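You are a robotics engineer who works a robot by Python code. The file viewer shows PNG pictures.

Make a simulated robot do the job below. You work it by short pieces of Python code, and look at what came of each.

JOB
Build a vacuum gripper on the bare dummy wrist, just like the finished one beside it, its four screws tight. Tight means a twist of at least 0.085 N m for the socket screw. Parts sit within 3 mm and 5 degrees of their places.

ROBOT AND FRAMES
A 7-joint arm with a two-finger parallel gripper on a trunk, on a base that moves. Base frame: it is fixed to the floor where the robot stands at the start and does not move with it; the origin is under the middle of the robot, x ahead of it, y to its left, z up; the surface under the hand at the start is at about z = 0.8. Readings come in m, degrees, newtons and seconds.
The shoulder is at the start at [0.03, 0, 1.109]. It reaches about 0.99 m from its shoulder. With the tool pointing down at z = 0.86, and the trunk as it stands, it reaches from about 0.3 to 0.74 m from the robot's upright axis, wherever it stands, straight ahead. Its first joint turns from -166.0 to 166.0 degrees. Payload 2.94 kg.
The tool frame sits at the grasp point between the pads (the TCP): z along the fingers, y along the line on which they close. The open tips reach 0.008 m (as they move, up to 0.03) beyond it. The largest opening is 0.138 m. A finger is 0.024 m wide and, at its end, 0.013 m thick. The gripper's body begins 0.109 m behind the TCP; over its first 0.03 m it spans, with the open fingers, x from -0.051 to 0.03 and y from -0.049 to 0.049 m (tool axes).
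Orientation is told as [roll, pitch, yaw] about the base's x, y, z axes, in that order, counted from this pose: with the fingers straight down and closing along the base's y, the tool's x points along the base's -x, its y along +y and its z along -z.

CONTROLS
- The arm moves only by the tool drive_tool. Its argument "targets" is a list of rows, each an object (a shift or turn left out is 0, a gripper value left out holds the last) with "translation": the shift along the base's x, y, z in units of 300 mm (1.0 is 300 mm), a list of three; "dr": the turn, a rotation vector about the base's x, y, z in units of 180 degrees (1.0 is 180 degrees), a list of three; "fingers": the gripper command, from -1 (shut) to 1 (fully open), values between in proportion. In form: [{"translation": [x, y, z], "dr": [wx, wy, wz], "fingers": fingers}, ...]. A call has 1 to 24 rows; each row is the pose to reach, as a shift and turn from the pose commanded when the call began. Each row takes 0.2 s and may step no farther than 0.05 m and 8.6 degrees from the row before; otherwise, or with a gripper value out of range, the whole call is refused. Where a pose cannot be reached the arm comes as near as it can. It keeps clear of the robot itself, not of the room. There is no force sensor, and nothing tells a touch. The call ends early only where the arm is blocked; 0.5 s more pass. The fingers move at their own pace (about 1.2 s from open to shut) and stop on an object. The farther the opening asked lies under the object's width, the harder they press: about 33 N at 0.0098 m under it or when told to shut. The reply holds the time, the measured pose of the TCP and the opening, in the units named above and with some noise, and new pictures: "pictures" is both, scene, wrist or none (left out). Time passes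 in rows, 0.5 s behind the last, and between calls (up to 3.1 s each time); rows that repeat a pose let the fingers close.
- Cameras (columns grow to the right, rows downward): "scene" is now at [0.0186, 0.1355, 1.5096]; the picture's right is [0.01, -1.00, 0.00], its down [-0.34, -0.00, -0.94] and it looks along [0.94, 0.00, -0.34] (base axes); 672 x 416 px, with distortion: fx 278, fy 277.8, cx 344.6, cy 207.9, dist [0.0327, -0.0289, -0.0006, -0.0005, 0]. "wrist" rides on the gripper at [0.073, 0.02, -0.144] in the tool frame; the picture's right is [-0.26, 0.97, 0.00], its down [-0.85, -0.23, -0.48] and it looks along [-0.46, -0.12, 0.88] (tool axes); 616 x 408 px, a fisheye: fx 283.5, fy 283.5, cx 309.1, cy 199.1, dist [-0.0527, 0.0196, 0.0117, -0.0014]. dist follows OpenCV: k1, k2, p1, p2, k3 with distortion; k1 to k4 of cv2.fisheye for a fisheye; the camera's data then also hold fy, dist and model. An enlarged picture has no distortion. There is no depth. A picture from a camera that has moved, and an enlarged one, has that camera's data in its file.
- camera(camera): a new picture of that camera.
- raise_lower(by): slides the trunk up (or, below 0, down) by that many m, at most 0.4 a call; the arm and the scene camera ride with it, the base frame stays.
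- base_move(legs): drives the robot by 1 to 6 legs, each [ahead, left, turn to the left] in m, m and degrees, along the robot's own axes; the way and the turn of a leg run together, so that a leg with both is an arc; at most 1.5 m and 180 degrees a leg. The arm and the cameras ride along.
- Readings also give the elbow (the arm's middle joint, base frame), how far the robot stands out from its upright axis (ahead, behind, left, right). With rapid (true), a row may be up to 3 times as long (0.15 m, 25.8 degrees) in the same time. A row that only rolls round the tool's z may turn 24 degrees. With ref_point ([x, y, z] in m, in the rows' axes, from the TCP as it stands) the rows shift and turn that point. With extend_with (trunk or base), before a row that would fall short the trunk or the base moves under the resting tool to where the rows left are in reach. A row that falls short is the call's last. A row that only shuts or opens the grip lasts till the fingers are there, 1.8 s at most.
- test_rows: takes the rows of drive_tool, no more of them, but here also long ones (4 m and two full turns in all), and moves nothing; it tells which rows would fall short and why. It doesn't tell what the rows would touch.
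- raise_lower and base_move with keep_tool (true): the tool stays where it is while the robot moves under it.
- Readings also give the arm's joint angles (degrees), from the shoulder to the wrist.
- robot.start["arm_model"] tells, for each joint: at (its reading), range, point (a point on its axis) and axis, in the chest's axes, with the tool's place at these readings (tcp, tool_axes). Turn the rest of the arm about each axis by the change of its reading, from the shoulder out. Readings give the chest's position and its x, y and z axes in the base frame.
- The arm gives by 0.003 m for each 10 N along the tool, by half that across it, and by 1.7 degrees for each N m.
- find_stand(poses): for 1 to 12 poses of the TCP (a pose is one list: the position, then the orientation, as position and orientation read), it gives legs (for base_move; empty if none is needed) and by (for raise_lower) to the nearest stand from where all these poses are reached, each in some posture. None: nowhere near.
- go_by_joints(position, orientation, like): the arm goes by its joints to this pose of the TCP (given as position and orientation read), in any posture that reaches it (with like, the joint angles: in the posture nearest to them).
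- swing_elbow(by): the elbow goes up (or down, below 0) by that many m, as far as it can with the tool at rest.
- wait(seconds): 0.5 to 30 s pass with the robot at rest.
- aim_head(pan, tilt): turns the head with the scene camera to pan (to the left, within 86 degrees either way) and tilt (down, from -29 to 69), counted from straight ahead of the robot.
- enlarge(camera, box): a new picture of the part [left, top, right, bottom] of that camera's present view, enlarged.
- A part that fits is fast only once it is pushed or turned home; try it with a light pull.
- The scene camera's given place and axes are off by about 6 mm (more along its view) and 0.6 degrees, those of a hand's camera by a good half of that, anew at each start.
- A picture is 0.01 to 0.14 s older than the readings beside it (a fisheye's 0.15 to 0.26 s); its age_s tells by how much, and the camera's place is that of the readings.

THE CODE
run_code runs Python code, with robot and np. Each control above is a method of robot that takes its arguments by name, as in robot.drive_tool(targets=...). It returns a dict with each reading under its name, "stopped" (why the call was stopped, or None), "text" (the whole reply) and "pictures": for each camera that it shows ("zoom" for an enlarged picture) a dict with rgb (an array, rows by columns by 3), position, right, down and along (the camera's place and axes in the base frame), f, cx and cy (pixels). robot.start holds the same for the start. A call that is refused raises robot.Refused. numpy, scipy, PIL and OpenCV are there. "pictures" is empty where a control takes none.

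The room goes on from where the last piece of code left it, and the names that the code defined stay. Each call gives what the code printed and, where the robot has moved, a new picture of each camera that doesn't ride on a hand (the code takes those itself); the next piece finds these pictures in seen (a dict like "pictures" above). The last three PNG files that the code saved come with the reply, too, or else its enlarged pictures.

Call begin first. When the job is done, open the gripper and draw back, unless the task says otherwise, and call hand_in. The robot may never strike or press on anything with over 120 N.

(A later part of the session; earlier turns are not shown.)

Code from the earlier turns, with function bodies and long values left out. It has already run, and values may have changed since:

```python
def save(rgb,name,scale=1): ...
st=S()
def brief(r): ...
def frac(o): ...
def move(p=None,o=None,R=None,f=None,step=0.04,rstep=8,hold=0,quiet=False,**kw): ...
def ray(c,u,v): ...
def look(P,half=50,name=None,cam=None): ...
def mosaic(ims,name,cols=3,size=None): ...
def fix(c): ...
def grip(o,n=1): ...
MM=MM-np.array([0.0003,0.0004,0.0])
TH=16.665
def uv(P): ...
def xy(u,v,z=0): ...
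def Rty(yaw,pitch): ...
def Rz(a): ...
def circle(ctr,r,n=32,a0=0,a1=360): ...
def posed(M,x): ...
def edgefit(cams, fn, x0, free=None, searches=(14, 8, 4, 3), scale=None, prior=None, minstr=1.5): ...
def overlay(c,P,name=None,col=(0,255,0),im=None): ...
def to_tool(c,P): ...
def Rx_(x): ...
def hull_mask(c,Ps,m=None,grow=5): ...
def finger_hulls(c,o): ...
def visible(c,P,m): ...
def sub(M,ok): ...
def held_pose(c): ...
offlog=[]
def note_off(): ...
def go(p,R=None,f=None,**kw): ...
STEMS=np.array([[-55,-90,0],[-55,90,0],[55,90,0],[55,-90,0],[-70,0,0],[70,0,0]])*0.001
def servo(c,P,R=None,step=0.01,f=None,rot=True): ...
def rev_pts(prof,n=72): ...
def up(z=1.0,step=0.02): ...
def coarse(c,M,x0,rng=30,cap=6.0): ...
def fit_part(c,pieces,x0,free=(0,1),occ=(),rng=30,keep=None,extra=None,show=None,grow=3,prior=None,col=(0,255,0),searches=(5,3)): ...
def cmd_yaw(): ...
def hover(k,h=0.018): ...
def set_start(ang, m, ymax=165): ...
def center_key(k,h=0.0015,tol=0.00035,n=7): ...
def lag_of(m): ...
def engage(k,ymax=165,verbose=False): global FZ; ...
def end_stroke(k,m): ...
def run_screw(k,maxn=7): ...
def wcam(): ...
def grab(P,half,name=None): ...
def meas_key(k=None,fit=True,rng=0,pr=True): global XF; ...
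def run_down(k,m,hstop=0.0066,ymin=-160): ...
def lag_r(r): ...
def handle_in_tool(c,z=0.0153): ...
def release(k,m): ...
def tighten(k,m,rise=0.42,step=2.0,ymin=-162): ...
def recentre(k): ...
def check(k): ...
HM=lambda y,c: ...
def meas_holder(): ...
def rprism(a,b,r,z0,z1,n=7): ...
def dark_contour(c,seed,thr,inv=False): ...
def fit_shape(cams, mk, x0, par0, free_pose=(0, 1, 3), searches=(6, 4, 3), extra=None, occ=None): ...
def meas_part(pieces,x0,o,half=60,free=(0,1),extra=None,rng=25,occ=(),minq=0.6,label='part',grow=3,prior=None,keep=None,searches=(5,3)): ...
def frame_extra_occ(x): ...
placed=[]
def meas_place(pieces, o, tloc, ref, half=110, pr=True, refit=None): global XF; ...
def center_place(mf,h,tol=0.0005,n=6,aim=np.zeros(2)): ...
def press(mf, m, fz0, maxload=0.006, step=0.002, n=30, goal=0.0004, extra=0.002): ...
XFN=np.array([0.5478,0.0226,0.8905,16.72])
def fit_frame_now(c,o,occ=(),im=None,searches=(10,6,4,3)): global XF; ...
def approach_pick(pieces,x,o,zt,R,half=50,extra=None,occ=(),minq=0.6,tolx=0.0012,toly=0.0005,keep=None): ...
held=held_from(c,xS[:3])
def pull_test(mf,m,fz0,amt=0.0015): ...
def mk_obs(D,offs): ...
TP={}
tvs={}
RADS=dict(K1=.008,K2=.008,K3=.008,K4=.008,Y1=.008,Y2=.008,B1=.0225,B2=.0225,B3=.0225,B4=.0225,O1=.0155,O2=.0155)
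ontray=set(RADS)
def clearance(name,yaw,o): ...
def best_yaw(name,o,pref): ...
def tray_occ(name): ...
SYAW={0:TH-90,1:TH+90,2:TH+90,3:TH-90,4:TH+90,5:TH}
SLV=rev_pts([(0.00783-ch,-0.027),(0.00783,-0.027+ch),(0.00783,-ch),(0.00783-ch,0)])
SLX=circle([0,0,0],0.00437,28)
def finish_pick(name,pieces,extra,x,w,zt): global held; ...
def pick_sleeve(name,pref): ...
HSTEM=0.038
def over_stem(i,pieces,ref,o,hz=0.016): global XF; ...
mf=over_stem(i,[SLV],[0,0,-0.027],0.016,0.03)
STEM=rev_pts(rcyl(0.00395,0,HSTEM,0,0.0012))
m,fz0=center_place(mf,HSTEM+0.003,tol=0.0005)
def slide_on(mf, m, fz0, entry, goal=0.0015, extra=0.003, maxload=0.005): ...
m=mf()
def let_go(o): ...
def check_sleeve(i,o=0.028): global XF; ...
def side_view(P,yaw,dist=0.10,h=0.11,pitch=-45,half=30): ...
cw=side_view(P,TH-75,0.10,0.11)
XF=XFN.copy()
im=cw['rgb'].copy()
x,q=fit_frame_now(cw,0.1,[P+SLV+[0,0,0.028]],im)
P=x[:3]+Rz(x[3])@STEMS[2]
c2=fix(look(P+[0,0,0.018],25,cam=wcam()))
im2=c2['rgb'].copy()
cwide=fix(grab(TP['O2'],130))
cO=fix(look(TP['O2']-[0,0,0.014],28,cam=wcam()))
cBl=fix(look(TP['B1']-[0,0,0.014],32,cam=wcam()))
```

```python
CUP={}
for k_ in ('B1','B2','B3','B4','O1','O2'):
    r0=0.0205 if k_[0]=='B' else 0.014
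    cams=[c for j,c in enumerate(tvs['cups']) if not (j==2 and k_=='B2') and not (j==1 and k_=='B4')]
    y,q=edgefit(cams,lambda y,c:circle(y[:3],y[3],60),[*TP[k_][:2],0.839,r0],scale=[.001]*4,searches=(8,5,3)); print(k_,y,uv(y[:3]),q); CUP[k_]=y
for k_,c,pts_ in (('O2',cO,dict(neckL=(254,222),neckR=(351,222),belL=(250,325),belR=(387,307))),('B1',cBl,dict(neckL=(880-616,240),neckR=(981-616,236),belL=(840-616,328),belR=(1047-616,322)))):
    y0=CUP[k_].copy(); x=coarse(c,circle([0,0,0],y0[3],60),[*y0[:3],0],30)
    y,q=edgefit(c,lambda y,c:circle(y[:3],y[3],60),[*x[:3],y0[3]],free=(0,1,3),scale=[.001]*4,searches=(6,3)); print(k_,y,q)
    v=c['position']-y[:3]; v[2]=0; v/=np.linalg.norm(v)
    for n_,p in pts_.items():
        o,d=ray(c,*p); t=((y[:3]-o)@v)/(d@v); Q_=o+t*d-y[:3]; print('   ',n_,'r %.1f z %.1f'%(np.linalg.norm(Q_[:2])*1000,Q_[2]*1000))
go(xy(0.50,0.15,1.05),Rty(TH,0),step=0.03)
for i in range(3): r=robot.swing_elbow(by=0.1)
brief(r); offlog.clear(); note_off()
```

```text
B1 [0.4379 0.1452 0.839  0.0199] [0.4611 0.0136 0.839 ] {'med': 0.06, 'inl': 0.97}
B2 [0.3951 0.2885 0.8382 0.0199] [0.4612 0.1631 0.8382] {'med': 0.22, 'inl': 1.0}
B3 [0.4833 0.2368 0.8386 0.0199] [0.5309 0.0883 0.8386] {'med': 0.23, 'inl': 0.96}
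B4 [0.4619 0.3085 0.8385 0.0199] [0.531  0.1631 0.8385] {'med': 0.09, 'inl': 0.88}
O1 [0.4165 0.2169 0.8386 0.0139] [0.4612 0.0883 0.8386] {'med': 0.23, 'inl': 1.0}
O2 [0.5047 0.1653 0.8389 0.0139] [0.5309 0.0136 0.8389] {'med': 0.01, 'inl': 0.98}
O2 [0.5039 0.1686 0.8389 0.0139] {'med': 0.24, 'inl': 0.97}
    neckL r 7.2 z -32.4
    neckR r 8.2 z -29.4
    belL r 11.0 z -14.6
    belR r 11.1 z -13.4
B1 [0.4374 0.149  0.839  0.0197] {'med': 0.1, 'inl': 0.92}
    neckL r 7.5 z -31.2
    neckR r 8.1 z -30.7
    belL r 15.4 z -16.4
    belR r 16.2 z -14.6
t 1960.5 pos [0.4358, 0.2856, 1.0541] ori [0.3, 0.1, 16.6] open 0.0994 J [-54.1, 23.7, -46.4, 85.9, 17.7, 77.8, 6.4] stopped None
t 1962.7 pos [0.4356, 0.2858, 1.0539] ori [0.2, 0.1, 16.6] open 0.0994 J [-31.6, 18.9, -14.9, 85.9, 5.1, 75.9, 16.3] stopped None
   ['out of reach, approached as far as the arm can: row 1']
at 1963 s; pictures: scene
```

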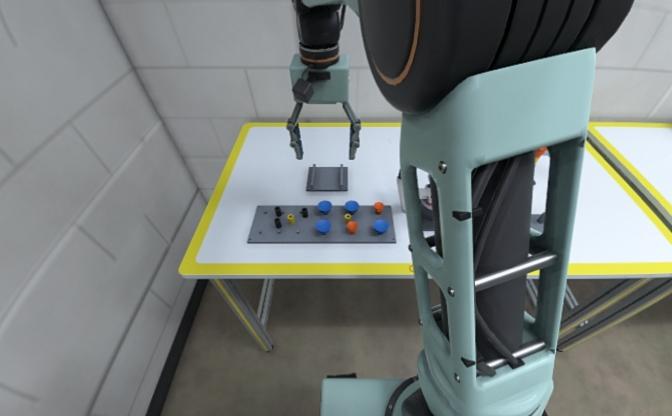

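```python
for k_ in CUP: TP[k_]=CUP[k_][:3].copy(); RADS[k_]=0.0201 if k_[0]=='B' else 0.0141
ZSL=0.8357
def place_sleeve(i):
    mf=over_stem(i,[SLV],[0,0,-0.028],0.016,0.016)
    m,fz0=center_place(mf,HSTEM+0.003,tol=0.0006,n=5)
    m=slide_on(mf,m,fz0,HSTEM,goal=0.002,extra=0.002,maxload=0.004)
    if m['e'][2]>0.0025: save(m['im'],'bad.png'); raise RuntimeError('sleeve not down')
    move(st.p+[0,0,(fz0-m['fz'])-0.0005],step=0.002,quiet=True)
    let_go(0.028); im=check_sleeve(i); placed.append(SLV+STEMS[i]+[0,0,0.028]); return im
out=[]
for name,i in (('K3',1),('K2',3)):
    a=pick_sleeve(name,SYAW[i] if SYAW[i]>0 else TH-30); out+=[a[2],place_sleeve(i)]
mosaic(out,'m.png',2)
```

```text
K3 yaw 56.66499999999999 clearance 14.0
t 1965.2 pos [0.4142, 0.4317, 1.0329] ori [0.2, 0.2, 56.6] open 0.0273 J [-35.3, 33.8, -3.8, 65.6, 2.4, 80.9, -8.1] stopped None
t 1967.7 pos [0.4173, 0.4329, 0.8865] ori [0.2, 0.3, 56.6] open 0.0273 J [-34.7, 40.5, -2.9, 78.8, 2.4, 61.0, -8.4] stopped None
part [0.4163 0.4319 0.8357 0.    ] {'med': 0.57, 'inl': 0.73, 'n': 130} in tool [ 0.51  0.35 50.27]
part [0.4156 0.4318 0.8357 0.    ] {'med': 0.76, 'inl': 0.8, 'n': 153} in tool [ 0.5  0.6 16. ]
part [0.415  0.4317 0.8357 0.    ] {'med': 0.7, 'inl': 0.82, 'n': 153} in tool [ 0.59  0.63 16.  ]
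part [0.4144 0.4316 0.8357 0.    ] {'med': 0.73, 'inl': 0.81, 'n': 153} in tool [ 0.58  0.63 16.  ]
part [0.4156 0.4311 0.8357 0.    ] {'med': 0.73, 'inl': 0.83, 'n': 153} in tool [-0.05 -1.07 16.  ]
part [0.4159 0.4316 0.8357 0.    ] {'med': 0.68, 'inl': 0.85, 'n': 153} in tool [-0.66 -0.28 16.  ]
opening 0.0204
opening 0.0156
part [0.4157 0.4317 0.8357 0.    ] {'med': 0.47, 'inl': 1.0, 'n': 75} in tool [-0.61 -0.03 16.  ]
part [0.4157 0.4318 0.8557 0.    ] {'med': 0.45, 'inl': 0.89, 'n': 76} in tool [-0.64  0.02 16.  ]
t 1984.2 pos [0.4682, 0.0888, 1.0443] ori [-0.1, 0.1, 106.5] open 0.0156 J [-0.5, 10.1, -4.6, 98.8, 0.8, 71.3, -94.0] stopped None
t 1985.9 pos [0.4711, 0.0921, 0.9867] ori [-0.1, 0.1, 106.5] open 0.0156 J [-0.5, 13.2, -4.2, 104.3, 1.0, 62.6, -93.7] stopped None
fz 0.8905 n116 e [ 0.83  1.06 53.6 ] dyaw 33.01 tilt [-0.1   0.16] open 0.0156
fz 0.8905 n109 e [ 0.69 -0.58 41.  ] dyaw 33.02 tilt [0.04 0.26] open 0.0156
fz 0.8904 n108 e [-0.61  0.31 41.1 ] dyaw 33.05 tilt [-0.02  0.27] open 0.0156
fz 0.8907 n109 e [ 0.35  0.59 40.85] dyaw 33.02 tilt [-0.12  0.2 ] open 0.0156
fz 0.8906 n109 e [ 0.31  0.56 40.93] dyaw 33.02 tilt [-0.12  0.19] open 0.0156
fz 0.8906 n109 e [-0.63  0.33 40.93] dyaw 33.04 tilt [-0.11  0.26] open 0.0156
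fz 0.8906 n108 e [-0.59  0.18 38.42] dyaw 33.03 tilt [-0.11  0.26] open 0.0156
fz 0.8902 n105 e [-0.36 -0.29 36.33] dyaw 33.02 tilt [-0.17  0.28] open 0.0156
fz 0.8900 n105 e [-0.35 -0.27 34.07] dyaw 33.02 tilt [-0.29  0.32] open 0.0156
fz 0.8902 n104 e [-0.69 -0.68 31.31] dyaw 33.04 tilt [-0.21  0.13] open 0.0156
fz 0.8902 n100 e [ 0.11 -0.29 24.33] dyaw 33.04 tilt [-0.13  0.43] open 0.0156
fz 0.8901 n95 e [ 0.13 -0.35 17.43] dyaw 33.08 tilt [-0.11  0.28] open 0.0156
fz 0.8899 n91 e [ 0.1  -0.34 10.63] dyaw 33.14 tilt [-0.12  0.32] open 0.0156
fz 0.8897 n90 e [ 0.08 -0.36  3.81] dyaw 33.20 tilt [0.03 0.29] open 0.0156
fz 0.8899 n89 e [-0.09 -0.37  1.77] dyaw 33.18 tilt [-0.15  0.26] open 0.0156
fz 0.8893 n88 e [-0.1  -0.36  0.97] dyaw 33.19 tilt [-0.18  0.32] open 0.0156
fz 0.8877 n89 e [-0.08 -0.35  1.01] dyaw 33.22 tilt [-0.21  0.26] open 0.0156
slide end: e [-0.08 -0.35  1.01] load mm 2.9
opening 0.0278
sleeve offset in tool axes if top at 28 mm [-0.32  0.07 -0.  ] {'med': 0.75, 'inl': 0.62, 'n': 130}
K2 yaw -43.335 clearance 14.6
t 2015.0 pos [0.3777, 0.4141, 1.035] ori [-0.3, 0.1, -43.3] open 0.0278 J [-43.5, 27.5, -12.7, 76.2, 6.1, 77.2, 90.8] stopped None
t 2017.5 pos [0.3802, 0.4149, 0.8863] ori [-0.3, 0.1, -43.3] open 0.0278 J [-42.7, 35.4, -11.3, 88.7, 7.9, 56.9, 89.1] stopped None
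part [0.3777 0.4147 0.8357 0.    ] {'med': 0.73, 'inl': 0.73, 'n': 131} in tool [ 1.06 -0.7  50.09]
part [0.3775 0.4139 0.8357 0.    ] {'med': 0.7, 'inl': 0.73, 'n': 153} in tool [-0.56 -0.81 15.99]
part [0.3771 0.4143 0.8357 0.    ] {'med': 0.75, 'inl': 0.67, 'n': 153} in tool [ 0.39 -0.33 16.  ]
opening 0.0201
opening 0.0151
part [0.3771 0.4148 0.8357 0.    ] {'med': 0.53, 'inl': 0.69, 'n': 72} in tool [ 0.79  0.11 16.  ]
part [0.3772 0.4149 0.8557 0.    ] {'med': 0.33, 'inl': 0.64, 'n': 73} in tool [ 0.79  0.19 16.01]
t 2032.1 pos [0.625, -0.0489, 1.0433] ori [0.4, -0.1, -73.5] open 0.0151 J [4.6, 36.6, -28.8, 63.2, 16.8, 83.6, 59.9] stopped None
t 2033.8 pos [0.627, -0.0475, 0.9895] ori [0.3, -0.1, -73.3] open 0.0151 J [4.0, 38.3, -28.0, 69.5, 17.4, 76.0, 59.2] stopped None
fz 0.8896 n119 e [ 0.15  1.75 54.97] dyaw 43.70 tilt [-0.22 -0.29] open 0.0151
fz 0.8910 n113 e [-0.41 -0.16 39.64] dyaw 43.72 tilt [-0.18 -0.22] open 0.0151
fz 0.8901 n113 e [-0.45 -0.08 41.87] dyaw 43.73 tilt [-0.26 -0.31] open 0.0151
fz 0.8900 n113 e [-0.43 -0.17 39.55] dyaw 43.73 tilt [-0.23 -0.33] open 0.0151
fz 0.8891 n111 e [-0.16  0.19 37.91] dyaw 43.74 tilt [-0.18 -0.3 ] open 0.0151
fz 0.8904 n110 e [ 0.01  0.17 34.13] dyaw 43.78 tilt [-0.27  0.32] open 0.0151
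fz 0.8901 n108 e [-0.05  0.28 31.93] dyaw 43.76 tilt [-0.45  0.12] open 0.0151
fz 0.8909 n106 e [ 0.02  0.16 24.16] dyaw 43.79 tilt [-0.33  0.32] open 0.0151
fz 0.8902 n99 e [-0.1   0.16 17.79] dyaw 43.78 tilt [-0.25  0.15] open 0.0151
fz 0.8904 n94 e [ 0.08  0.21 10.65] dyaw 43.80 tilt [-0.33  0.24] open 0.0151
fz 0.8899 n93 e [0.26 0.28 4.1 ] dyaw 43.82 tilt [-0.32  0.17] open 0.0151
fz 0.8908 n93 e [0.26 0.28 1.09] dyaw 43.82 tilt [-0.37  0.29] open 0.0151
fz 0.8895 n92 e [0.28 0.28 0.89] dyaw 43.83 tilt [-0.33  0.25] open 0.0151
fz 0.8879 n93 e [0.27 0.28 0.99] dyaw 43.83 tilt [-0.04  0.07] open 0.0151
slide end: e [0.27 0.28 0.99] load mm 2.3
opening 0.0282
sleeve offset in tool axes if top at 28 mm [-0.66  0.01 -0.  ] {'med': 0.95, 'inl': 0.54, 'n': 131}
at 2055 s; pictures: scene, m.png
```

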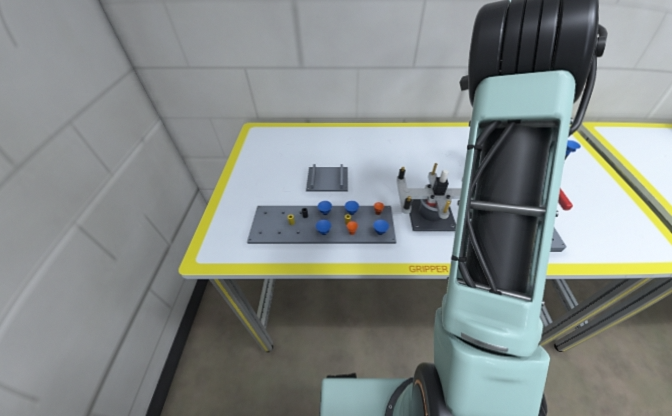

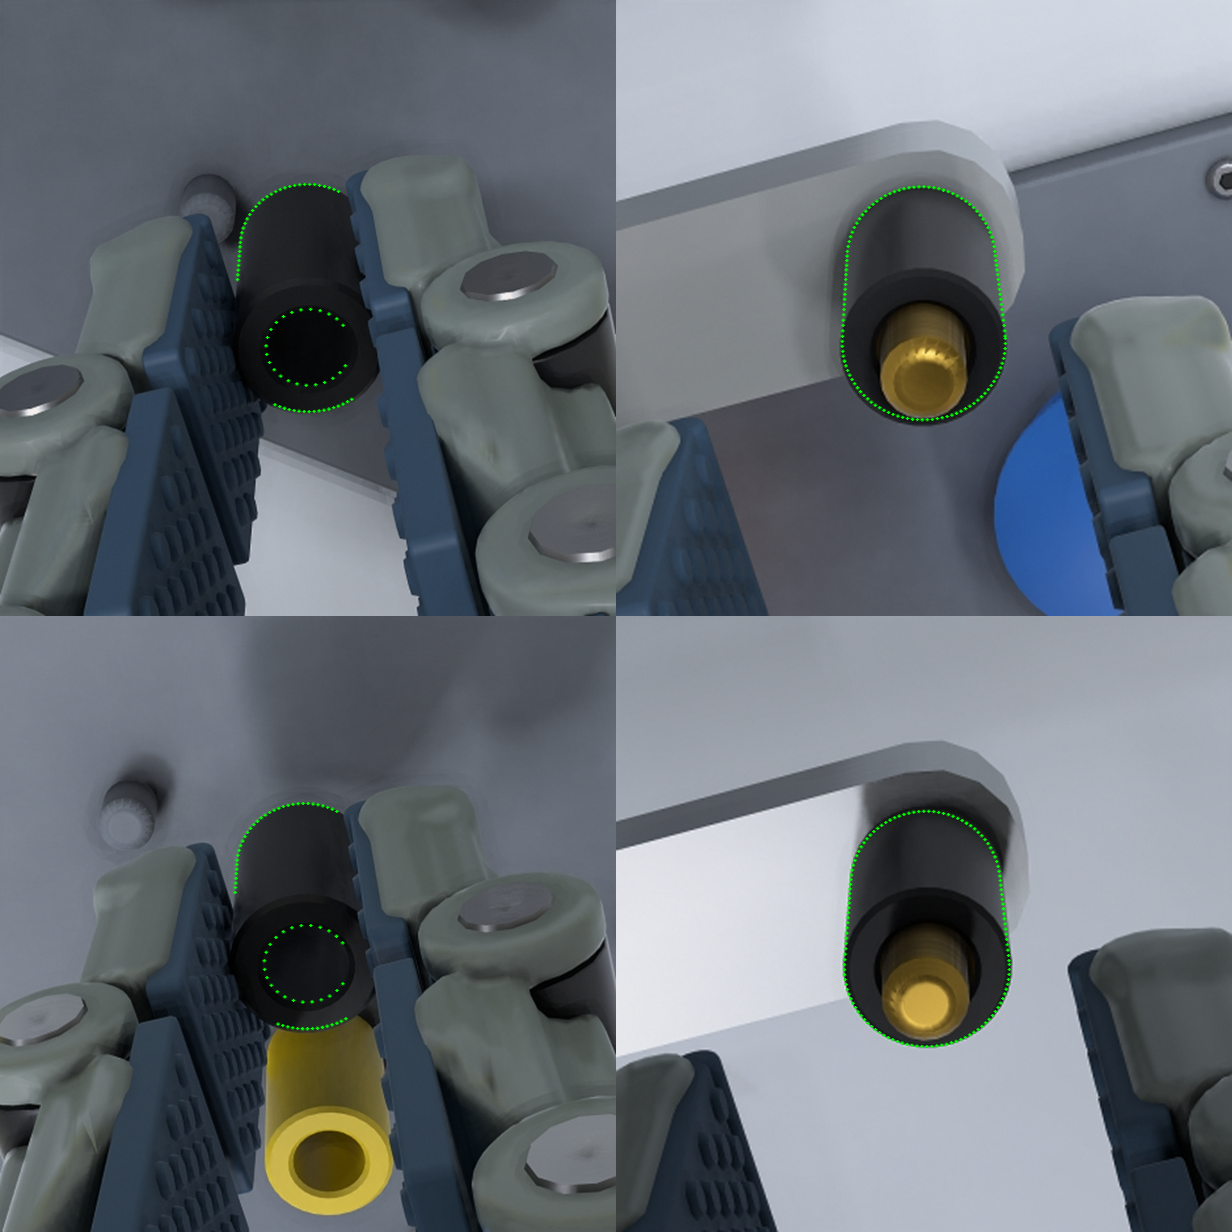

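```python
out=[]
for name,i,pref in (('K1',0,TH-40),('Y1',5,TH)):
    a=pick_sleeve(name,pref); out+=[a[2],place_sleeve(i)]
mosaic(out,'m.png',2)
```

```text
K1 yaw -28.335 clearance 15.4
t 2059.4 pos [0.4318, 0.358, 1.0323] ori [0.2, 0.0, -28.7] open 0.0272 J [-35.5, 26.3, -12.9, 78.4, 6.0, 75.8, 67.8] stopped None
t 2062.3 pos [0.434, 0.3592, 0.8854] ori [0.2, 0.0, -28.7] open 0.0272 J [-34.6, 34.5, -11.4, 90.4, 7.9, 55.7, 66.2] stopped None
part [0.4333 0.3595 0.8357 0.    ] {'med': 0.69, 'inl': 0.67, 'n': 131} in tool [ 0.31  0.09 49.97]
part [0.4326 0.3596 0.8357 0.    ] {'med': 0.66, 'inl': 0.68, 'n': 153} in tool [ 0.63 -0.29 16.  ]
opening 0.0205
opening 0.0162
part [0.4328 0.3598 0.8357 0.    ] {'med': 0.53, 'inl': 0.69, 'n': 84} in tool [ 0.67  0.13 16.  ]
part [0.4329 0.3598 0.8557 0.    ] {'med': 0.28, 'inl': 0.93, 'n': 84} in tool [ 0.63  0.14 16.  ]
t 2076.1 pos [0.5211, -0.0801, 1.0444] ori [0.0, -0.1, -73.4] open 0.0162 J [-2.0, 19.7, -34.8, 89.5, 11.4, 74.3, 55.7] stopped None
t 2077.9 pos [0.5215, -0.0805, 0.9877] ori [0.0, 0.3, -73.3] open 0.0162 J [-1.1, 22.4, -33.7, 95.3, 13.6, 66.5, 53.9] stopped None
fz 0.8900 n104 e [-0.41  1.48 54.45] dyaw 28.46 tilt [0.33 0.54] open 0.0162
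fz 0.8896 n102 e [-0.3   0.49 41.4 ] dyaw 28.46 tilt [0.35 0.54] open 0.0162
fz 0.8895 n102 e [ 0.11  0.07 39.01] dyaw 28.48 tilt [0.41 0.65] open 0.0162
fz 0.8906 n101 e [ 0.01  0.28 35.43] dyaw 28.45 tilt [0.55 0.57] open 0.0162
fz 0.8907 n99 e [ 0.11  0.37 32.74] dyaw 28.43 tilt [0.36 0.52] open 0.0162
fz 0.8902 n97 e [ 0.44  0.68 26.32] dyaw 28.40 tilt [0.49 0.61] open 0.0162
fz 0.8899 n94 e [ 0.11  0.69 19.57] dyaw 28.38 tilt [0.38 0.55] open 0.0162
fz 0.8902 n93 e [ 0.13  0.82 12.25] dyaw 28.37 tilt [0.35 0.54] open 0.0162
fz 0.8900 n91 e [0.02 0.82 5.48] dyaw 28.46 tilt [0.63 0.57] open 0.0162
fz 0.8889 n89 e [0.06 0.84 3.11] dyaw 28.41 tilt [0.49 0.56] open 0.0162
fz 0.8885 n88 e [0.08 0.83 1.96] dyaw 28.41 tilt [0.59 0.54] open 0.0162
fz 0.8871 n87 e [0.12 0.76 1.94] dyaw 28.42 tilt [0.67 0.45] open 0.0162
slide end: e [0.12 0.76 1.94] load mm 2.7
opening 0.028
sleeve offset in tool axes if top at 28 mm [-0.25 -0.2  -0.  ] {'med': 0.9, 'inl': 0.66, 'n': 131}
Y1 yaw 16.665 clearance 45.4
t 2102.3 pos [0.3992, 0.3868, 1.0327] ori [0.3, 0.2, 16.6] open 0.0266 J [-34.6, 25.9, -5.1, 78.4, 2.6, 75.8, 29.4] stopped None
t 2104.8 pos [0.4027, 0.3859, 0.8851] ori [0.3, 0.2, 16.6] open 0.0266 J [-34.0, 33.9, -4.2, 90.7, 3.2, 55.5, 28.8] stopped None
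part [0.3984 0.3848 0.8357 0.    ] {'med': 0.71, 'inl': 0.73, 'n': 131} in tool [ 2.03 -0.77 49.91]
part [0.3993 0.3846 0.8357 0.    ] {'med': 0.84, 'inl': 0.68, 'n': 153} in tool [-0.73 -0.31 16.  ]
opening 0.0198
opening 0.0144
part [0.3991 0.3847 0.8357 0.    ] {'med': 0.48, 'inl': 0.61, 'n': 64} in tool [-0.57 -0.19 16.  ]
part [0.3991 0.3846 0.8557 0.    ] {'med': 0.72, 'inl': 0.67, 'n': 63} in tool [-0.59 -0.23 16.  ]
t 2117.5 pos [0.6135, 0.0406, 1.0428] ori [-0.3, 0.0, 16.6] open 0.0144 J [3.2, 33.0, -14.1, 66.1, 7.5, 81.7, -16.1] stopped None
t 2119.1 pos [0.612, 0.0439, 0.9888] ori [-0.3, 0.0, 16.6] open 0.0144 J [2.8, 34.2, -13.6, 72.9, 7.7, 73.7, -16.2] stopped None
fz 0.8901 n151 e [-2.55  1.17 54.55] dyaw -16.53 tilt [0.04 0.18] open 0.0144
fz 0.8900 n146 e [ 0.34 -0.25 41.12] dyaw -16.54 tilt [0.1  0.21] open 0.0144
fz 0.8899 n145 e [ 1.31  0.1  38.65] dyaw -16.55 tilt [-0.02  0.16] open 0.0144
fz 0.8875 n143 e [ 1.38 -0.08 38.57] dyaw -16.53 tilt [ 0.17 -0.06] open 0.0144
fz 0.8860 n143 e [ 1.32 -0.1  38.57] dyaw -16.53 tilt [ 0.19 -0.15] open 0.0144
slide end: e [ 1.32 -0.1  38.57] load mm 4.0
Traceback (most recent call last):
  File "code120", line 4, in <module>
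    a=pick_sleeve(name,pref); out+=[a[2],place_sleeve(i)]
                                         ~~~~~~~~~~~~^^^
  File "code119", line 8, in place_sleeve
    if m['e'][2]>0.0025: save(m['im'],'bad.png'); raise RuntimeError('sleeve not down')
                                                  ^^^^^^^^^^^^^^^^^^^^^^^^^^^^^^^^^^^^^
RuntimeError: sleeve not down
at 2124 s; pictures: scene, bad.png
```

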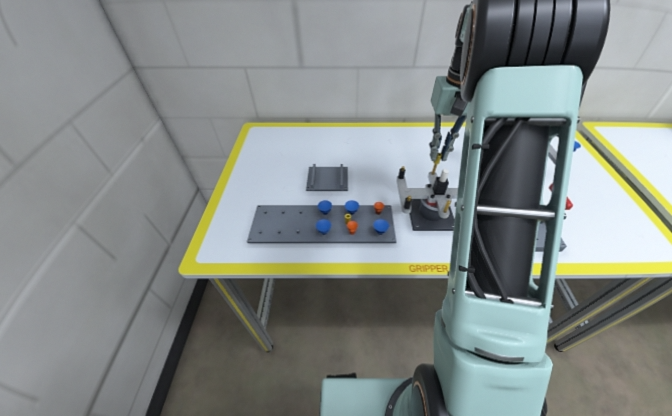

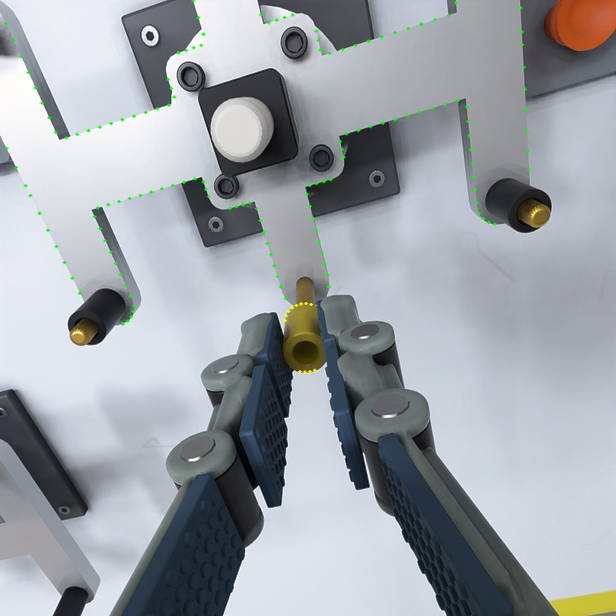

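```python
move(st.p+[0,0,0.009],step=0.002,quiet=True); XF=XFN.copy()
x0=held_pose(fix(grab(st.p,40)))
c,x,im=meas_part([SLV],x0,0.0145,half=40,free=(0,1,4,5),rng=5,grow=1,extra=SLX,minq=0.4,prior=lambda y:(y[4:6]-x0[4:6])*0.3); print(held['p']*1000,x[4:]-x0[4:])
save(im,'z1.png')
```

```text
part [ 0.616   0.042   0.9616  0.0572 -0.1695  0.5471] {'med': 0.24, 'inl': 0.7, 'n': 83} in tool [-0.71 -0.04 16.  ]
[-0.5902 -0.2293 16.0043] [-0.2742  0.3267]
at 2127 s; pictures: scene, z1.png
```

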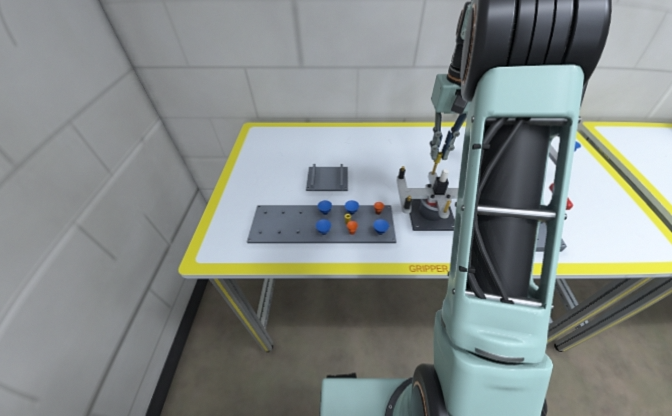

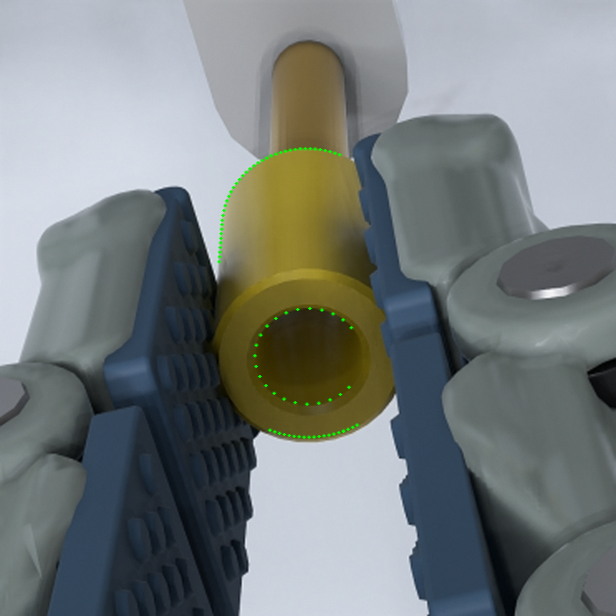

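```python
def deeper(dz):
    d=held['p']-MM; held['p']=MM+d*(d[2]+dz)/d[2]
def slide_on(mf,m,fz0,entry,goal=0.0015,extra=0.003,maxload=0.005):
    tries=0
    for it in range(50):
        e=m['e']; load=fz0-m['fz']
        if e[2]>entry-0.0025 and load>0.0016:
            tries+=1; print('caught on the tip, backing off')
            if tries>4: break
            move(st.p+[-e[0]*0.7,-e[1]*0.7,load+0.0012],step=0.002,quiet=True); m=mf(); continue
        if load>maxload or (e[2]<goal and load>extra): break
        if load>0.0013: dz=0.0015
        elif e[2]>entry-0.003: dz=0.002 if np.linalg.norm(e[:2])<0.0009 or e[2]<entry-0.001 else 0.0
        else: dz=float(np.clip(e[2]-0.002,0.0015,0.007))
        g=0.4 if load<0.0013 else 0.0
        if dz==0: g=0.6
        move(st.p+[-e[0]*g,-e[1]*g,-dz],step=0.002,quiet=True); m=mf()
    print('slide end: e',np.round(m['e']*1000,2),'load mm %.1f'%((fz0-m['fz'])*1000)); return m
def seat_sleeve(i,mf):
    m,fz0=center_place(mf,HSTEM+0.003,tol=0.0006,n=5)
    m=slide_on(mf,m,fz0,HSTEM,goal=0.002,extra=0.002,maxload=0.004)
    if m['e'][2]>0.0025: save(m['im'],'bad.png'); raise RuntimeError('sleeve not down')
    move(st.p+[0,0,(fz0-m['fz'])-0.0005],step=0.002,quiet=True)
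    let_go(0.028); im=check_sleeve(i); placed.append(SLV+STEMS[i]+[0,0,0.028]); return im
def place_sleeve(i):
    deeper(0.0011); return seat_sleeve(i,over_stem(i,[SLV],[0,0,-0.028],0.016,0.016))
deeper(0.0011)
im=seat_sleeve(5,lambda: meas_place([SLV],0.016,STEMS[5],[0,0,-0.028],half=135)); save(im,'z1.png')
```

```text
fz 0.8908 n147 e [ 0.43 -0.28 41.67] dyaw -16.53 tilt [0.1  0.22] open 0.0144
fz 0.8908 n146 e [ 0.48 -0.26 39.67] dyaw -16.53 tilt [0.15 0.17] open 0.0144
fz 0.8908 n143 e [ 0.54 -0.32 37.65] dyaw -16.53 tilt [0.2  0.19] open 0.0144
fz 0.8903 n143 e [ 0.43  0.13 36.15] dyaw -16.54 tilt [0.12 0.24] open 0.0144
fz 0.8900 n143 e [-0.14 -0.05 34.49] dyaw -16.54 tilt [0.15 0.23] open 0.0144
fz 0.8909 n140 e [-0.25 -0.01 26.55] dyaw -16.54 tilt [0.11 0.28] open 0.0144
fz 0.8903 n135 e [-0.21  0.06 20.2 ] dyaw -16.53 tilt [0.08 0.17] open 0.0144
fz 0.8902 n130 e [-0.11  0.43 13.33] dyaw -16.55 tilt [0.11 0.25] open 0.0144
fz 0.8897 n126 e [0.1 0.3 6.8] dyaw -16.55 tilt [0.07 0.09] open 0.0144
fz 0.8905 n123 e [0.18 0.24 1.17] dyaw -16.55 tilt [0.11 0.21] open 0.0144
fz 0.8907 n123 e [ 0.22  0.22 -0.51] dyaw -16.55 tilt [0.1  0.26] open 0.0144
fz 0.8892 n122 e [ 0.24  0.24 -0.55] dyaw -16.54 tilt [0.13 0.17] open 0.0144
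fz 0.8877 n122 e [ 0.25  0.2  -0.48] dyaw -16.54 tilt [0.24 0.07] open 0.0144
slide end: e [ 0.25  0.2  -0.48] load mm 3.2
opening 0.0286
sleeve offset in tool axes if top at 28 mm [ 0.04  0.42 -0.  ] {'med': 0.72, 'inl': 0.69, 'n': 130}
at 2146 s; pictures: scene, z1.png
```

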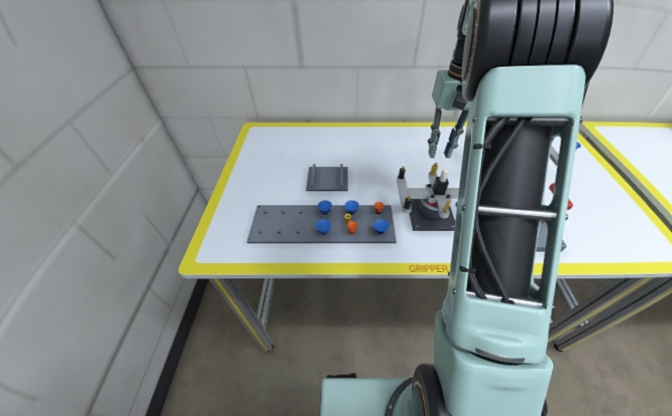

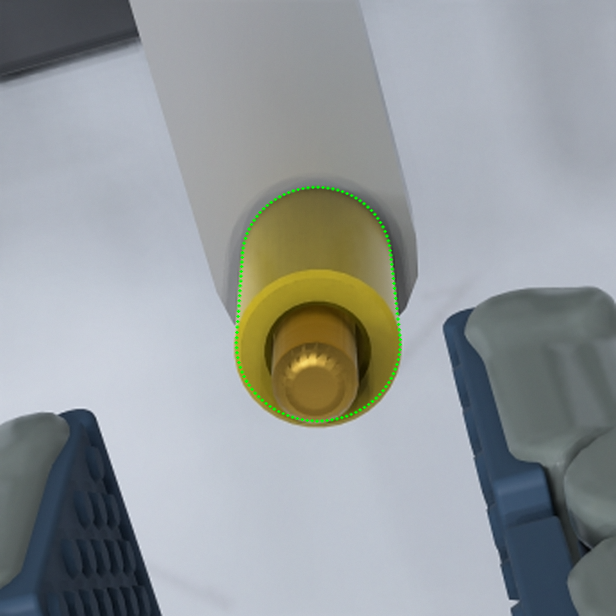

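```python
def cup_pieces(name):
    r,rb=(0.0199,0.016) if name[0]=='B' else (0.0139,0.011)
    return [rev_pts([(r,0),(r,-0.001),(0.009,-0.010)]),rev_pts([(0.008,-0.010),(rb,-0.014),(rb,-0.016),(0.008,-0.020)]),rev_pts([(0.008,-0.020),(0.008,-0.032)])]
def rim_r(name): return 0.0199 if name[0]=='B' else 0.0139
def meas_cup(name,x0,o,free=(0,1,2),rng=25,pr=True,prior=None):
    c=fix(grab(np.array(x0[:3]),62 if name[0]=='B' else 48)); im=c['rgb'].copy(); x0=np.array(x0,float)
    M=circle([0,0,0],rim_r(name),120); M=sub(M,visible(c,posed(M,x0)[0],hull_mask(c,finger_hulls(c,o),grow=3)))
    x=coarse(c,M,x0,rng) if rng else x0
    x,q=edgefit(c,lambda y,c:posed(M,y),x,free=free,searches=(5,3,2),prior=prior); overlay(c,posed(M,x)[0],im=im)
    if pr: print(name,x,q,len(M[0]),'in tool',np.round(to_tool(c,x[:3])*1000,2))
    if q['inl']<0.6: save(im,'bad.png'); raise RuntimeError('poor cup fit')
    return c,x,im
def pick_cup(name,pref,zt=0.020):
    global held
    w=2*rim_r(name); o=w+0.012; yaw=best_yaw(name,o,pref); x=np.array([*TP[name][:2],0.8386,0])
    up(1.04); go([x[0],x[1],1.04],Rty(yaw,0),f=frac(o),step=0.035)
    go(x[:3]+[0,0,0.052]-st.off,step=0.02)
    c,x,im=meas_cup(name,x,o); assert abs(x[2]-0.8386)<0.004
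    servo(c,x[:3]+[0,0,zt],Rty(yaw,0),step=0.006)
    for i in range(6):
        c,x,im=meas_cup(name,x,o,rng=14); t=to_tool(c,x[:3])
        if abs(t[0])<0.001 and abs(t[1]+0.0001)<0.0006: break
        if i<5: servo(c,x[:3]+[0,0,zt]+0.3*(c['tcp_est']-x[:3]-[0,0,zt]))
    grip(w+0.004); grip(w-0.008)
    if not w-0.004<st.last['opening']<w+0.0015: raise RuntimeError('bad grip')
    c,x,im2=meas_cup(name,[*x[:4],0,0],w,free=(0,1,2,4,5),rng=6)
    held=dict(p=to_tool(c,x[:3]),R=c['Rtrue'].T@Rx_(x)); ontray.discard(name)
    move(st.p+[0,0,0.016],step=0.002,quiet=True)
    im3=refit_cup(name)
    return im,im2,im3
def refit_cup(name):
    global held
    x0=np.array([*(st.p+st.off+st.R@held['p']),0,0,0]); c=fix(grab(x0[:3],60)); x0=held_pose(c)
    c,x,im=meas_cup(name,x0,2*rim_r(name),free=(0,1,2,4,5),rng=6)
    held=dict(p=to_tool(c,x[:3]),R=c['Rtrue'].T@Rx_(x)); print('   opening',st.last['opening']); return im
ims=pick_cup('B3',TH+30); mosaic(ims,'m.png',3)
```

```text
B3 yaw -18.335 clearance 15.1
t 2149.5 pos [0.4828, 0.2348, 1.0445] ori [0.0, 0.0, -18.3] open 0.0513 J [-25.0, 21.1, -16.9, 84.5, 6.2, 75.2, 42.7] stopped None
t 2151.9 pos [0.485, 0.2378, 0.891] ori [0.0, 0.0, -18.3] open 0.0513 J [-23.6, 30.2, -14.7, 97.4, 9.1, 53.6, 40.5] stopped None
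B3 [0.4817 0.2374 0.8387 0.    ] {'med': 0.25, 'inl': 0.99} 120 in tool [ 1.8  -0.12 51.85]
B3 [0.4818 0.2375 0.8383 0.    ] {'med': 0.27, 'inl': 0.98} 120 in tool [-0.09  0.08 20.4 ]
opening 0.0434
opening 0.0388
B3 [ 0.482   0.2373  0.8376  0.     -0.6168 -0.871 ] {'med': 0.24, 'inl': 0.93} 87 in tool [-0.35 -0.05 21.11]
B3 [ 0.482   0.2372  0.8535 -0.0168 -0.982  -0.6557] {'med': 0.23, 'inl': 0.94} 87 in tool [-0.41 -0.05 21.2 ]
   opening 0.0388
at 2160 s; pictures: scene, m.png
```

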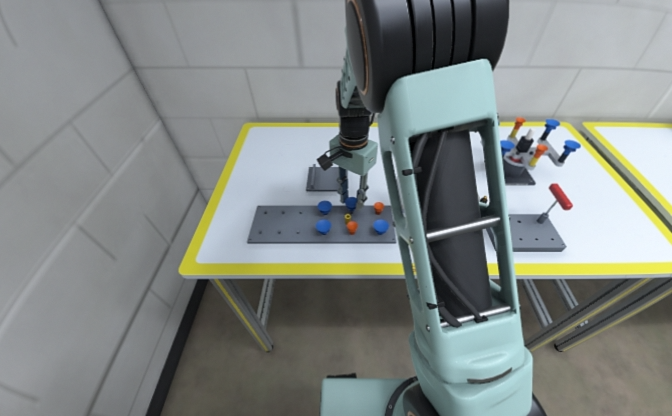

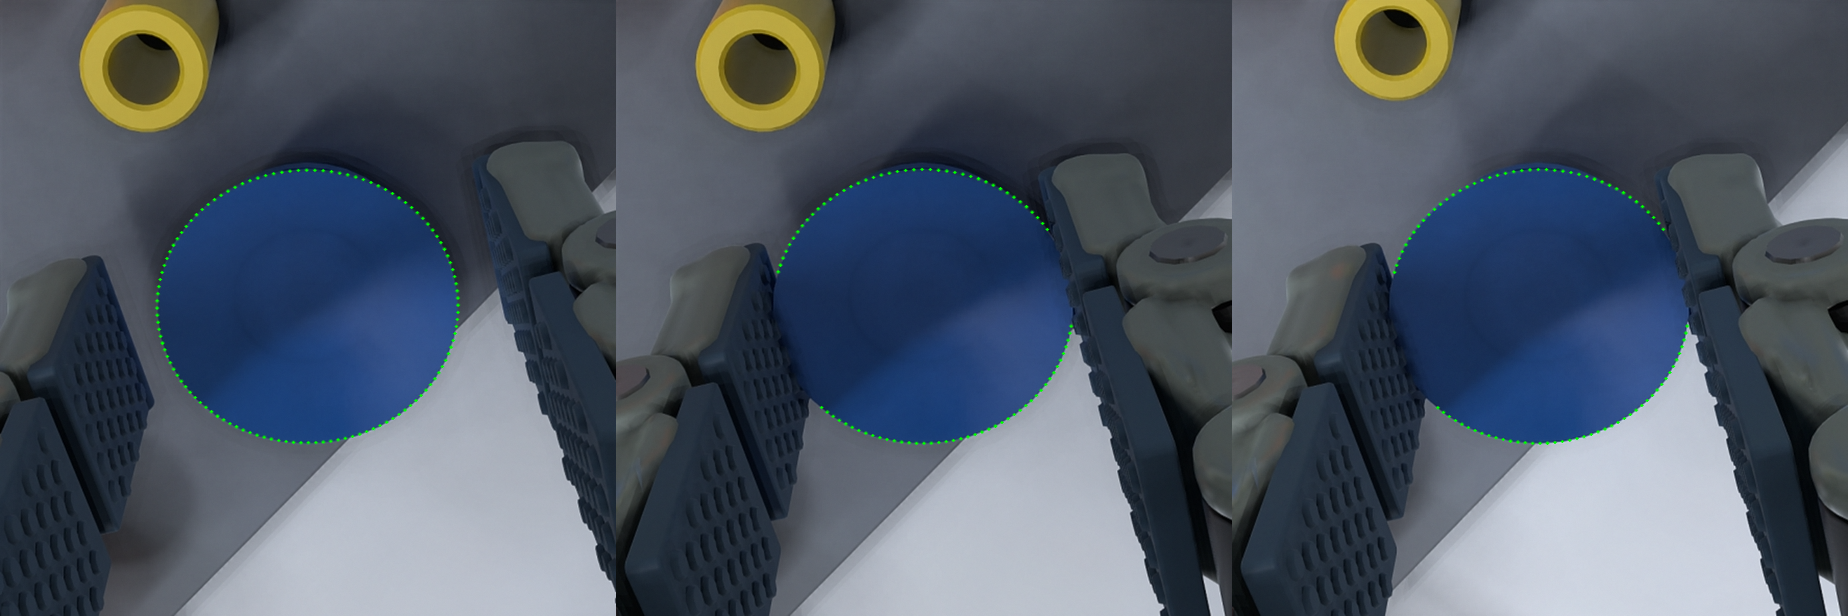

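```python
import inspect
print(st.p,st.off,st.f, ontray, len(placed))
print({k:(np.round(TP[k],4), np.round(uv(TP[k]),4)) for k in ontray})
```

```text
[0.4822 0.238  0.8712] [-0.0006 -0.0006  0.0035] -0.5391304347826087 {'B4', 'O1', 'B1', 'O2', 'Y2', 'B2'} 7
{'B4': (array([0.4619, 0.3085, 0.8385]), array([0.531 , 0.1631, 0.8385])), 'O1': (array([0.4165, 0.2169, 0.8386]), array([0.4612, 0.0883, 0.8386])), 'B1': (array([0.4379, 0.1452, 0.839 ]), array([0.4611, 0.0136, 0.839 ])), 'O2': (array([0.5047, 0.1653, 0.8389]), array([0.5309, 0.0136, 0.8389])), 'Y2': (array([0.4454, 0.2374, 0.8349]), array([0.4948, 0.0997, 0.8349])), 'B2': (array([0.3951, 0.2885, 0.8382]), array([0.4612, 0.1631, 0.8382]))}
at 2160 s; pictures: none, as the robot has not moved
```

```python
up(1.04)
im0=refit_cup('B3')
print(held)
CP=cup_pieces('B3')
def over_stem_cup(i,name,hz=0.014):
    o=2*rim_r(name); pcs=cup_pieces(name)
    over_stem(i,pcs,[0,0,-0.032],o,hz=hz)
    return lambda: meas_place(pcs,o,STEMS[i]+[0,0,0.028],[0,0,-0.032],half=135)
mf=over_stem_cup(2,'B3')
im1=refit_cup('B3')
m=mf()
mosaic([im0,im1,m['im']],'m.png',2)
```

```text
B3 [ 0.4821  0.2373  1.0222 -0.0533 -0.9004 -0.4124] {'med': 0.24, 'inl': 0.92} 87 in tool [-0.45 -0.03 21.23]
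   opening 0.0388
{'p': array([-0.0005, -0.    ,  0.0212]), 'R': array([[-0.9494,  0.3137,  0.0131],
       [ 0.3138,  0.9494,  0.0135],
       [-0.0082,  0.0169, -0.9998]])}
t 2167.4 pos [0.5739, 0.1233, 1.0438] ori [0.1, 0.3, 106.3] open 0.0388 J [4.8, 28.2, 3.6, 72.9, -1.9, 79.1, -90.8] stopped None
t 2169.1 pos [0.5743, 0.1247, 0.9962] ori [0.1, 0.3, 106.3] open 0.0388 J [3.4, 29.6, 1.4, 78.6, -0.9, 72.0, -91.5] stopped None
B3 [  0.5746   0.1244   0.9749 124.6423  -0.012    0.3623] {'med': 0.3, 'inl': 0.92} 88 in tool [-0.32 -0.07 20.73]
   opening 0.0388
fz 0.8906 n103 e [-0.   -0.37 24.29] dyaw 17.89 tilt [-0.01  0.36] open 0.0388
at 2171 s; pictures: scene, m.png
```

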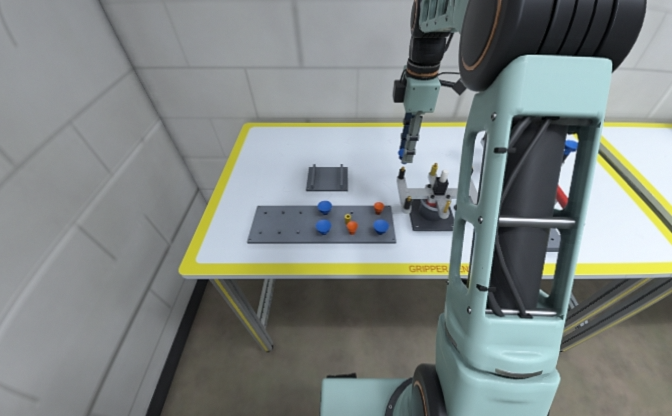

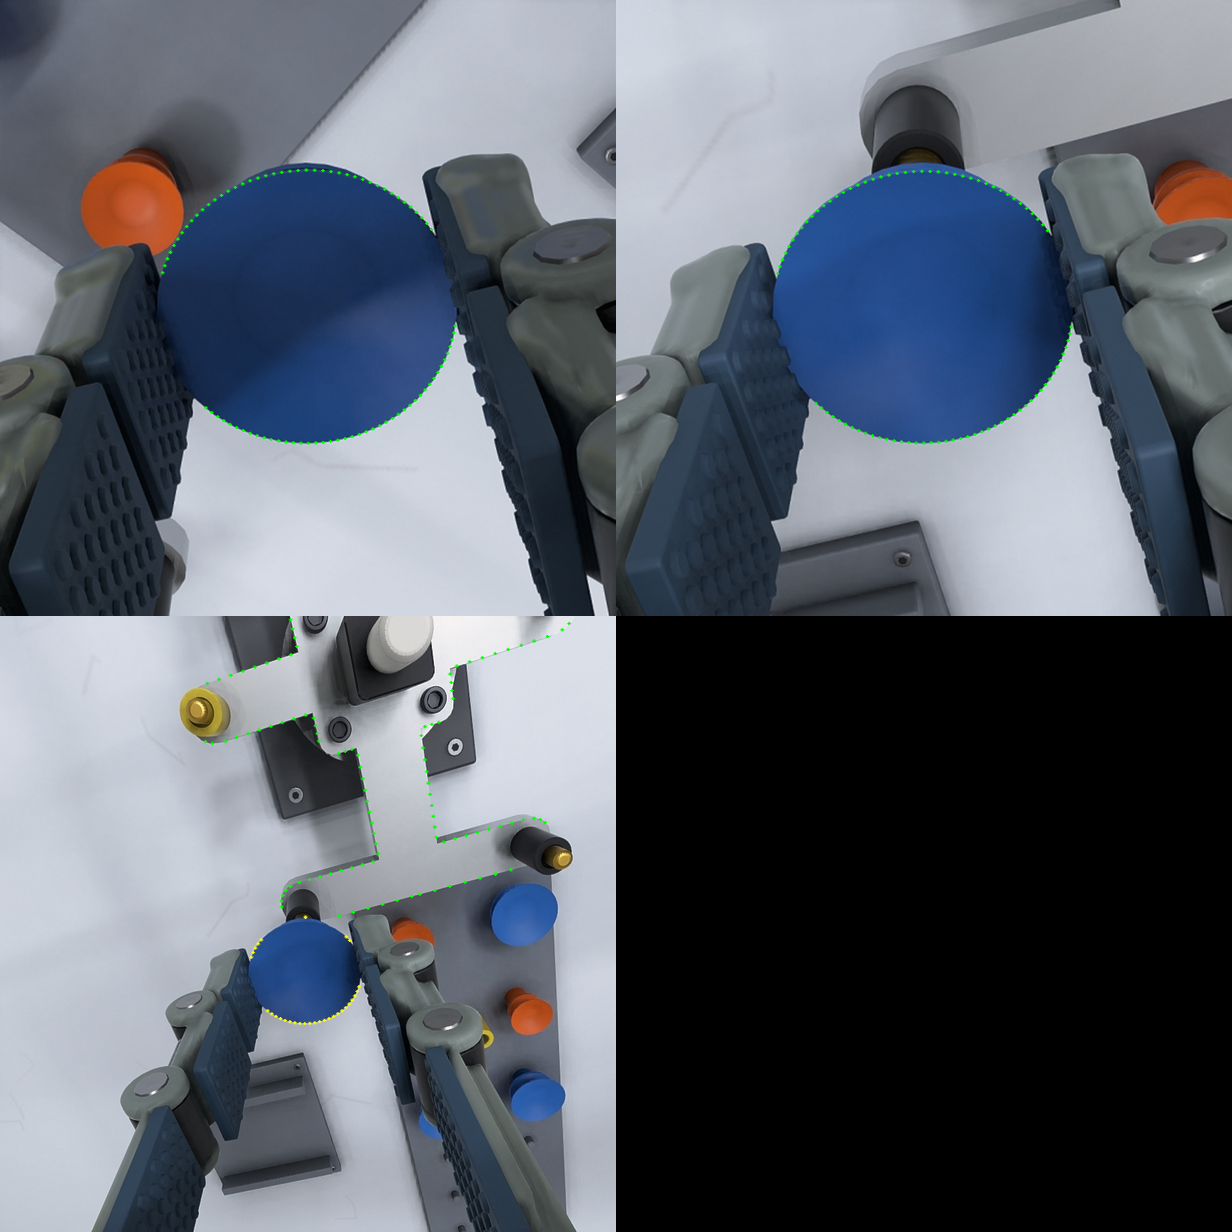

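```python
m,fz0=center_place(mf,0.013,tol=0.0005,n=5)
m=slide_on(mf,m,fz0,0.010,goal=0.001,extra=0.002,maxload=0.004)
c=fix(look(m['tgt']+[0,0,0.02],45,cam=wcam()))
mosaic([m['im'],c['rgb']],'m.png',2)
```

```text
fz 0.8906 n103 e [-0.01 -0.35 24.32] dyaw 17.89 tilt [-0.01  0.36] open 0.0388
fz 0.8912 n99 e [-0.13  0.67 12.42] dyaw 17.89 tilt [-0.01  0.33] open 0.0388
fz 0.8911 n98 e [ 0.16 -0.34 12.49] dyaw 17.89 tilt [-0.01  0.38] open 0.0388
fz 0.8900 n99 e [-0.87 -0.54 11.58] dyaw 17.89 tilt [-0.07  0.43] open 0.0388
fz 0.8903 n99 e [ 0.15 -0.16 11.34] dyaw 17.90 tilt [0.   0.46] open 0.0388
fz 0.8909 n98 e [-0.05  0.31  8.76] dyaw 17.89 tilt [-0.02  0.4 ] open 0.0388
fz 0.8895 n98 e [ 0.07 -0.    8.15] dyaw 17.88 tilt [0.04 0.42] open 0.0388
fz 0.8909 n98 e [-0.14 -0.3   5.2 ] dyaw 17.90 tilt [0.   0.32] open 0.0388
fz 0.8904 n96 e [-0.1  -0.24  2.49] dyaw 17.89 tilt [0.01 0.43] open 0.0388
fz 0.8900 n96 e [-0.11 -0.25  1.41] dyaw 17.90 tilt [0.01 0.43] open 0.0388
fz 0.8902 n95 e [ 0.28 -0.31 -0.32] dyaw 17.90 tilt [0.04 0.39] open 0.0388
fz 0.8885 n93 e [ 0.07 -0.5  -0.09] dyaw 17.87 tilt [0.01 0.45] open 0.0388
slide end: e [ 0.07 -0.5  -0.09] load mm 2.5
at 2183 s; pictures: scene, m.png
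```

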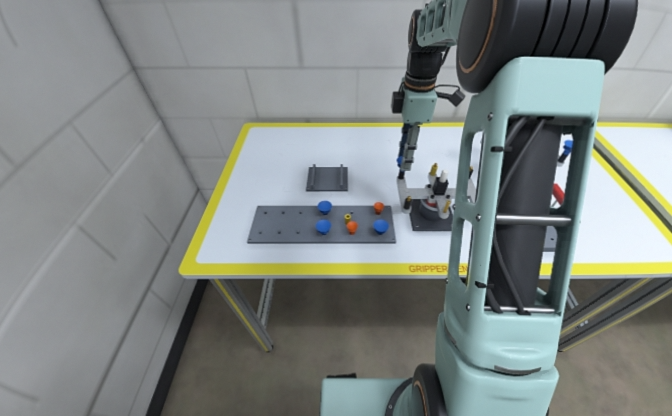

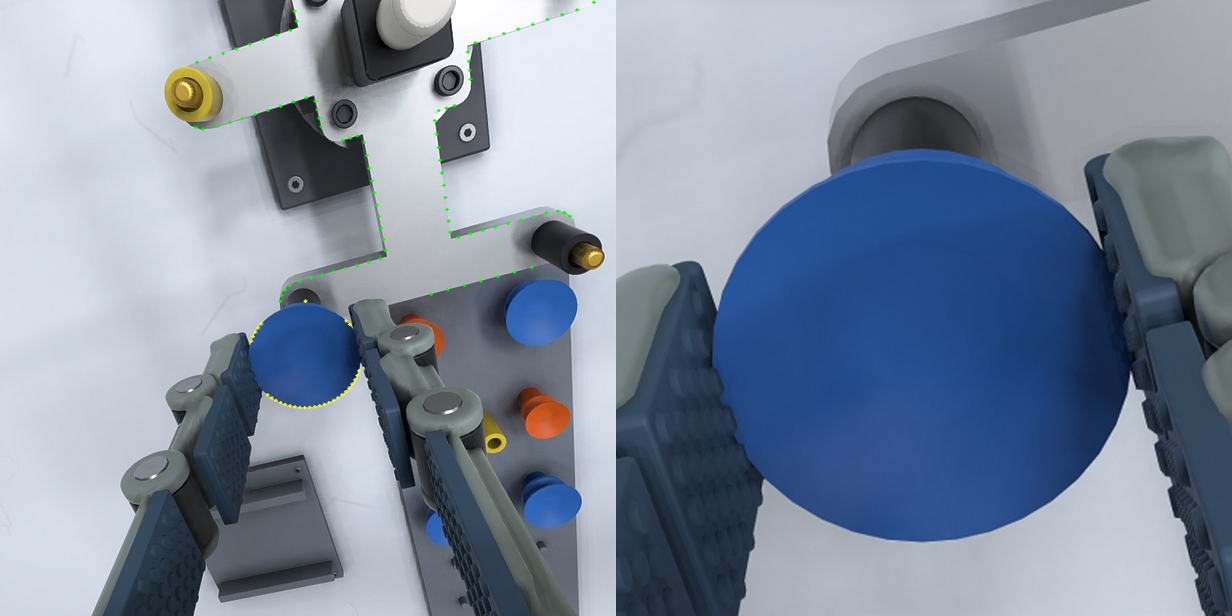

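```python
print(fz0)
m=press(mf,m,fz0,maxload=0.005,goal=-0.01)
hp=held['p'].copy(); hR=held['R'].copy()
im1=refit_cup('B3')
m=mf()
fast=pull_test(mf,m,fz0,amt=0.002)
im2=refit_cup('B3')
print(fast)
mosaic([im1,im2],'m.png',2)
```

```text
0.8909771232389222
fz 0.8869 n94 e [ 0.07 -0.51 -0.03] dyaw 17.89 tilt [-0.01  0.47] open 0.0388
fz 0.8855 n94 e [ 0.08 -0.52 -0.07] dyaw 17.88 tilt [-0.03  0.49] open 0.0388
press end: e [ 0.08 -0.52 -0.07] load mm 5.5
B3 [  0.5751   0.1249   0.9456 124.6503  -0.1462   0.4916] {'med': 0.27, 'inl': 0.95} 88 in tool [-0.24 -0.03 20.57]
   opening 0.0388
fz 0.8855 n94 e [ 0.12 -0.57  0.1 ] dyaw 17.89 tilt [-0.15  0.5 ] open 0.0388
fz 0.8910 n94 e [ 0.1  -0.58  0.07] dyaw 17.90 tilt [-0.09  0.5 ] open 0.0388
fz 0.8929 n96 e [ 0.1  -0.58  0.16] dyaw 17.90 tilt [-0.06  0.49] open 0.0388
PULL: rose 0.07 mm, pull 1.9 mm
B3 [  0.5751   0.1249   0.9507 124.6691  -0.0368   0.4098] {'med': 0.26, 'inl': 0.94} 87 in tool [-0.28 -0.06 20.64]
   opening 0.0388
True
at 2190 s; pictures: scene, m.png
```

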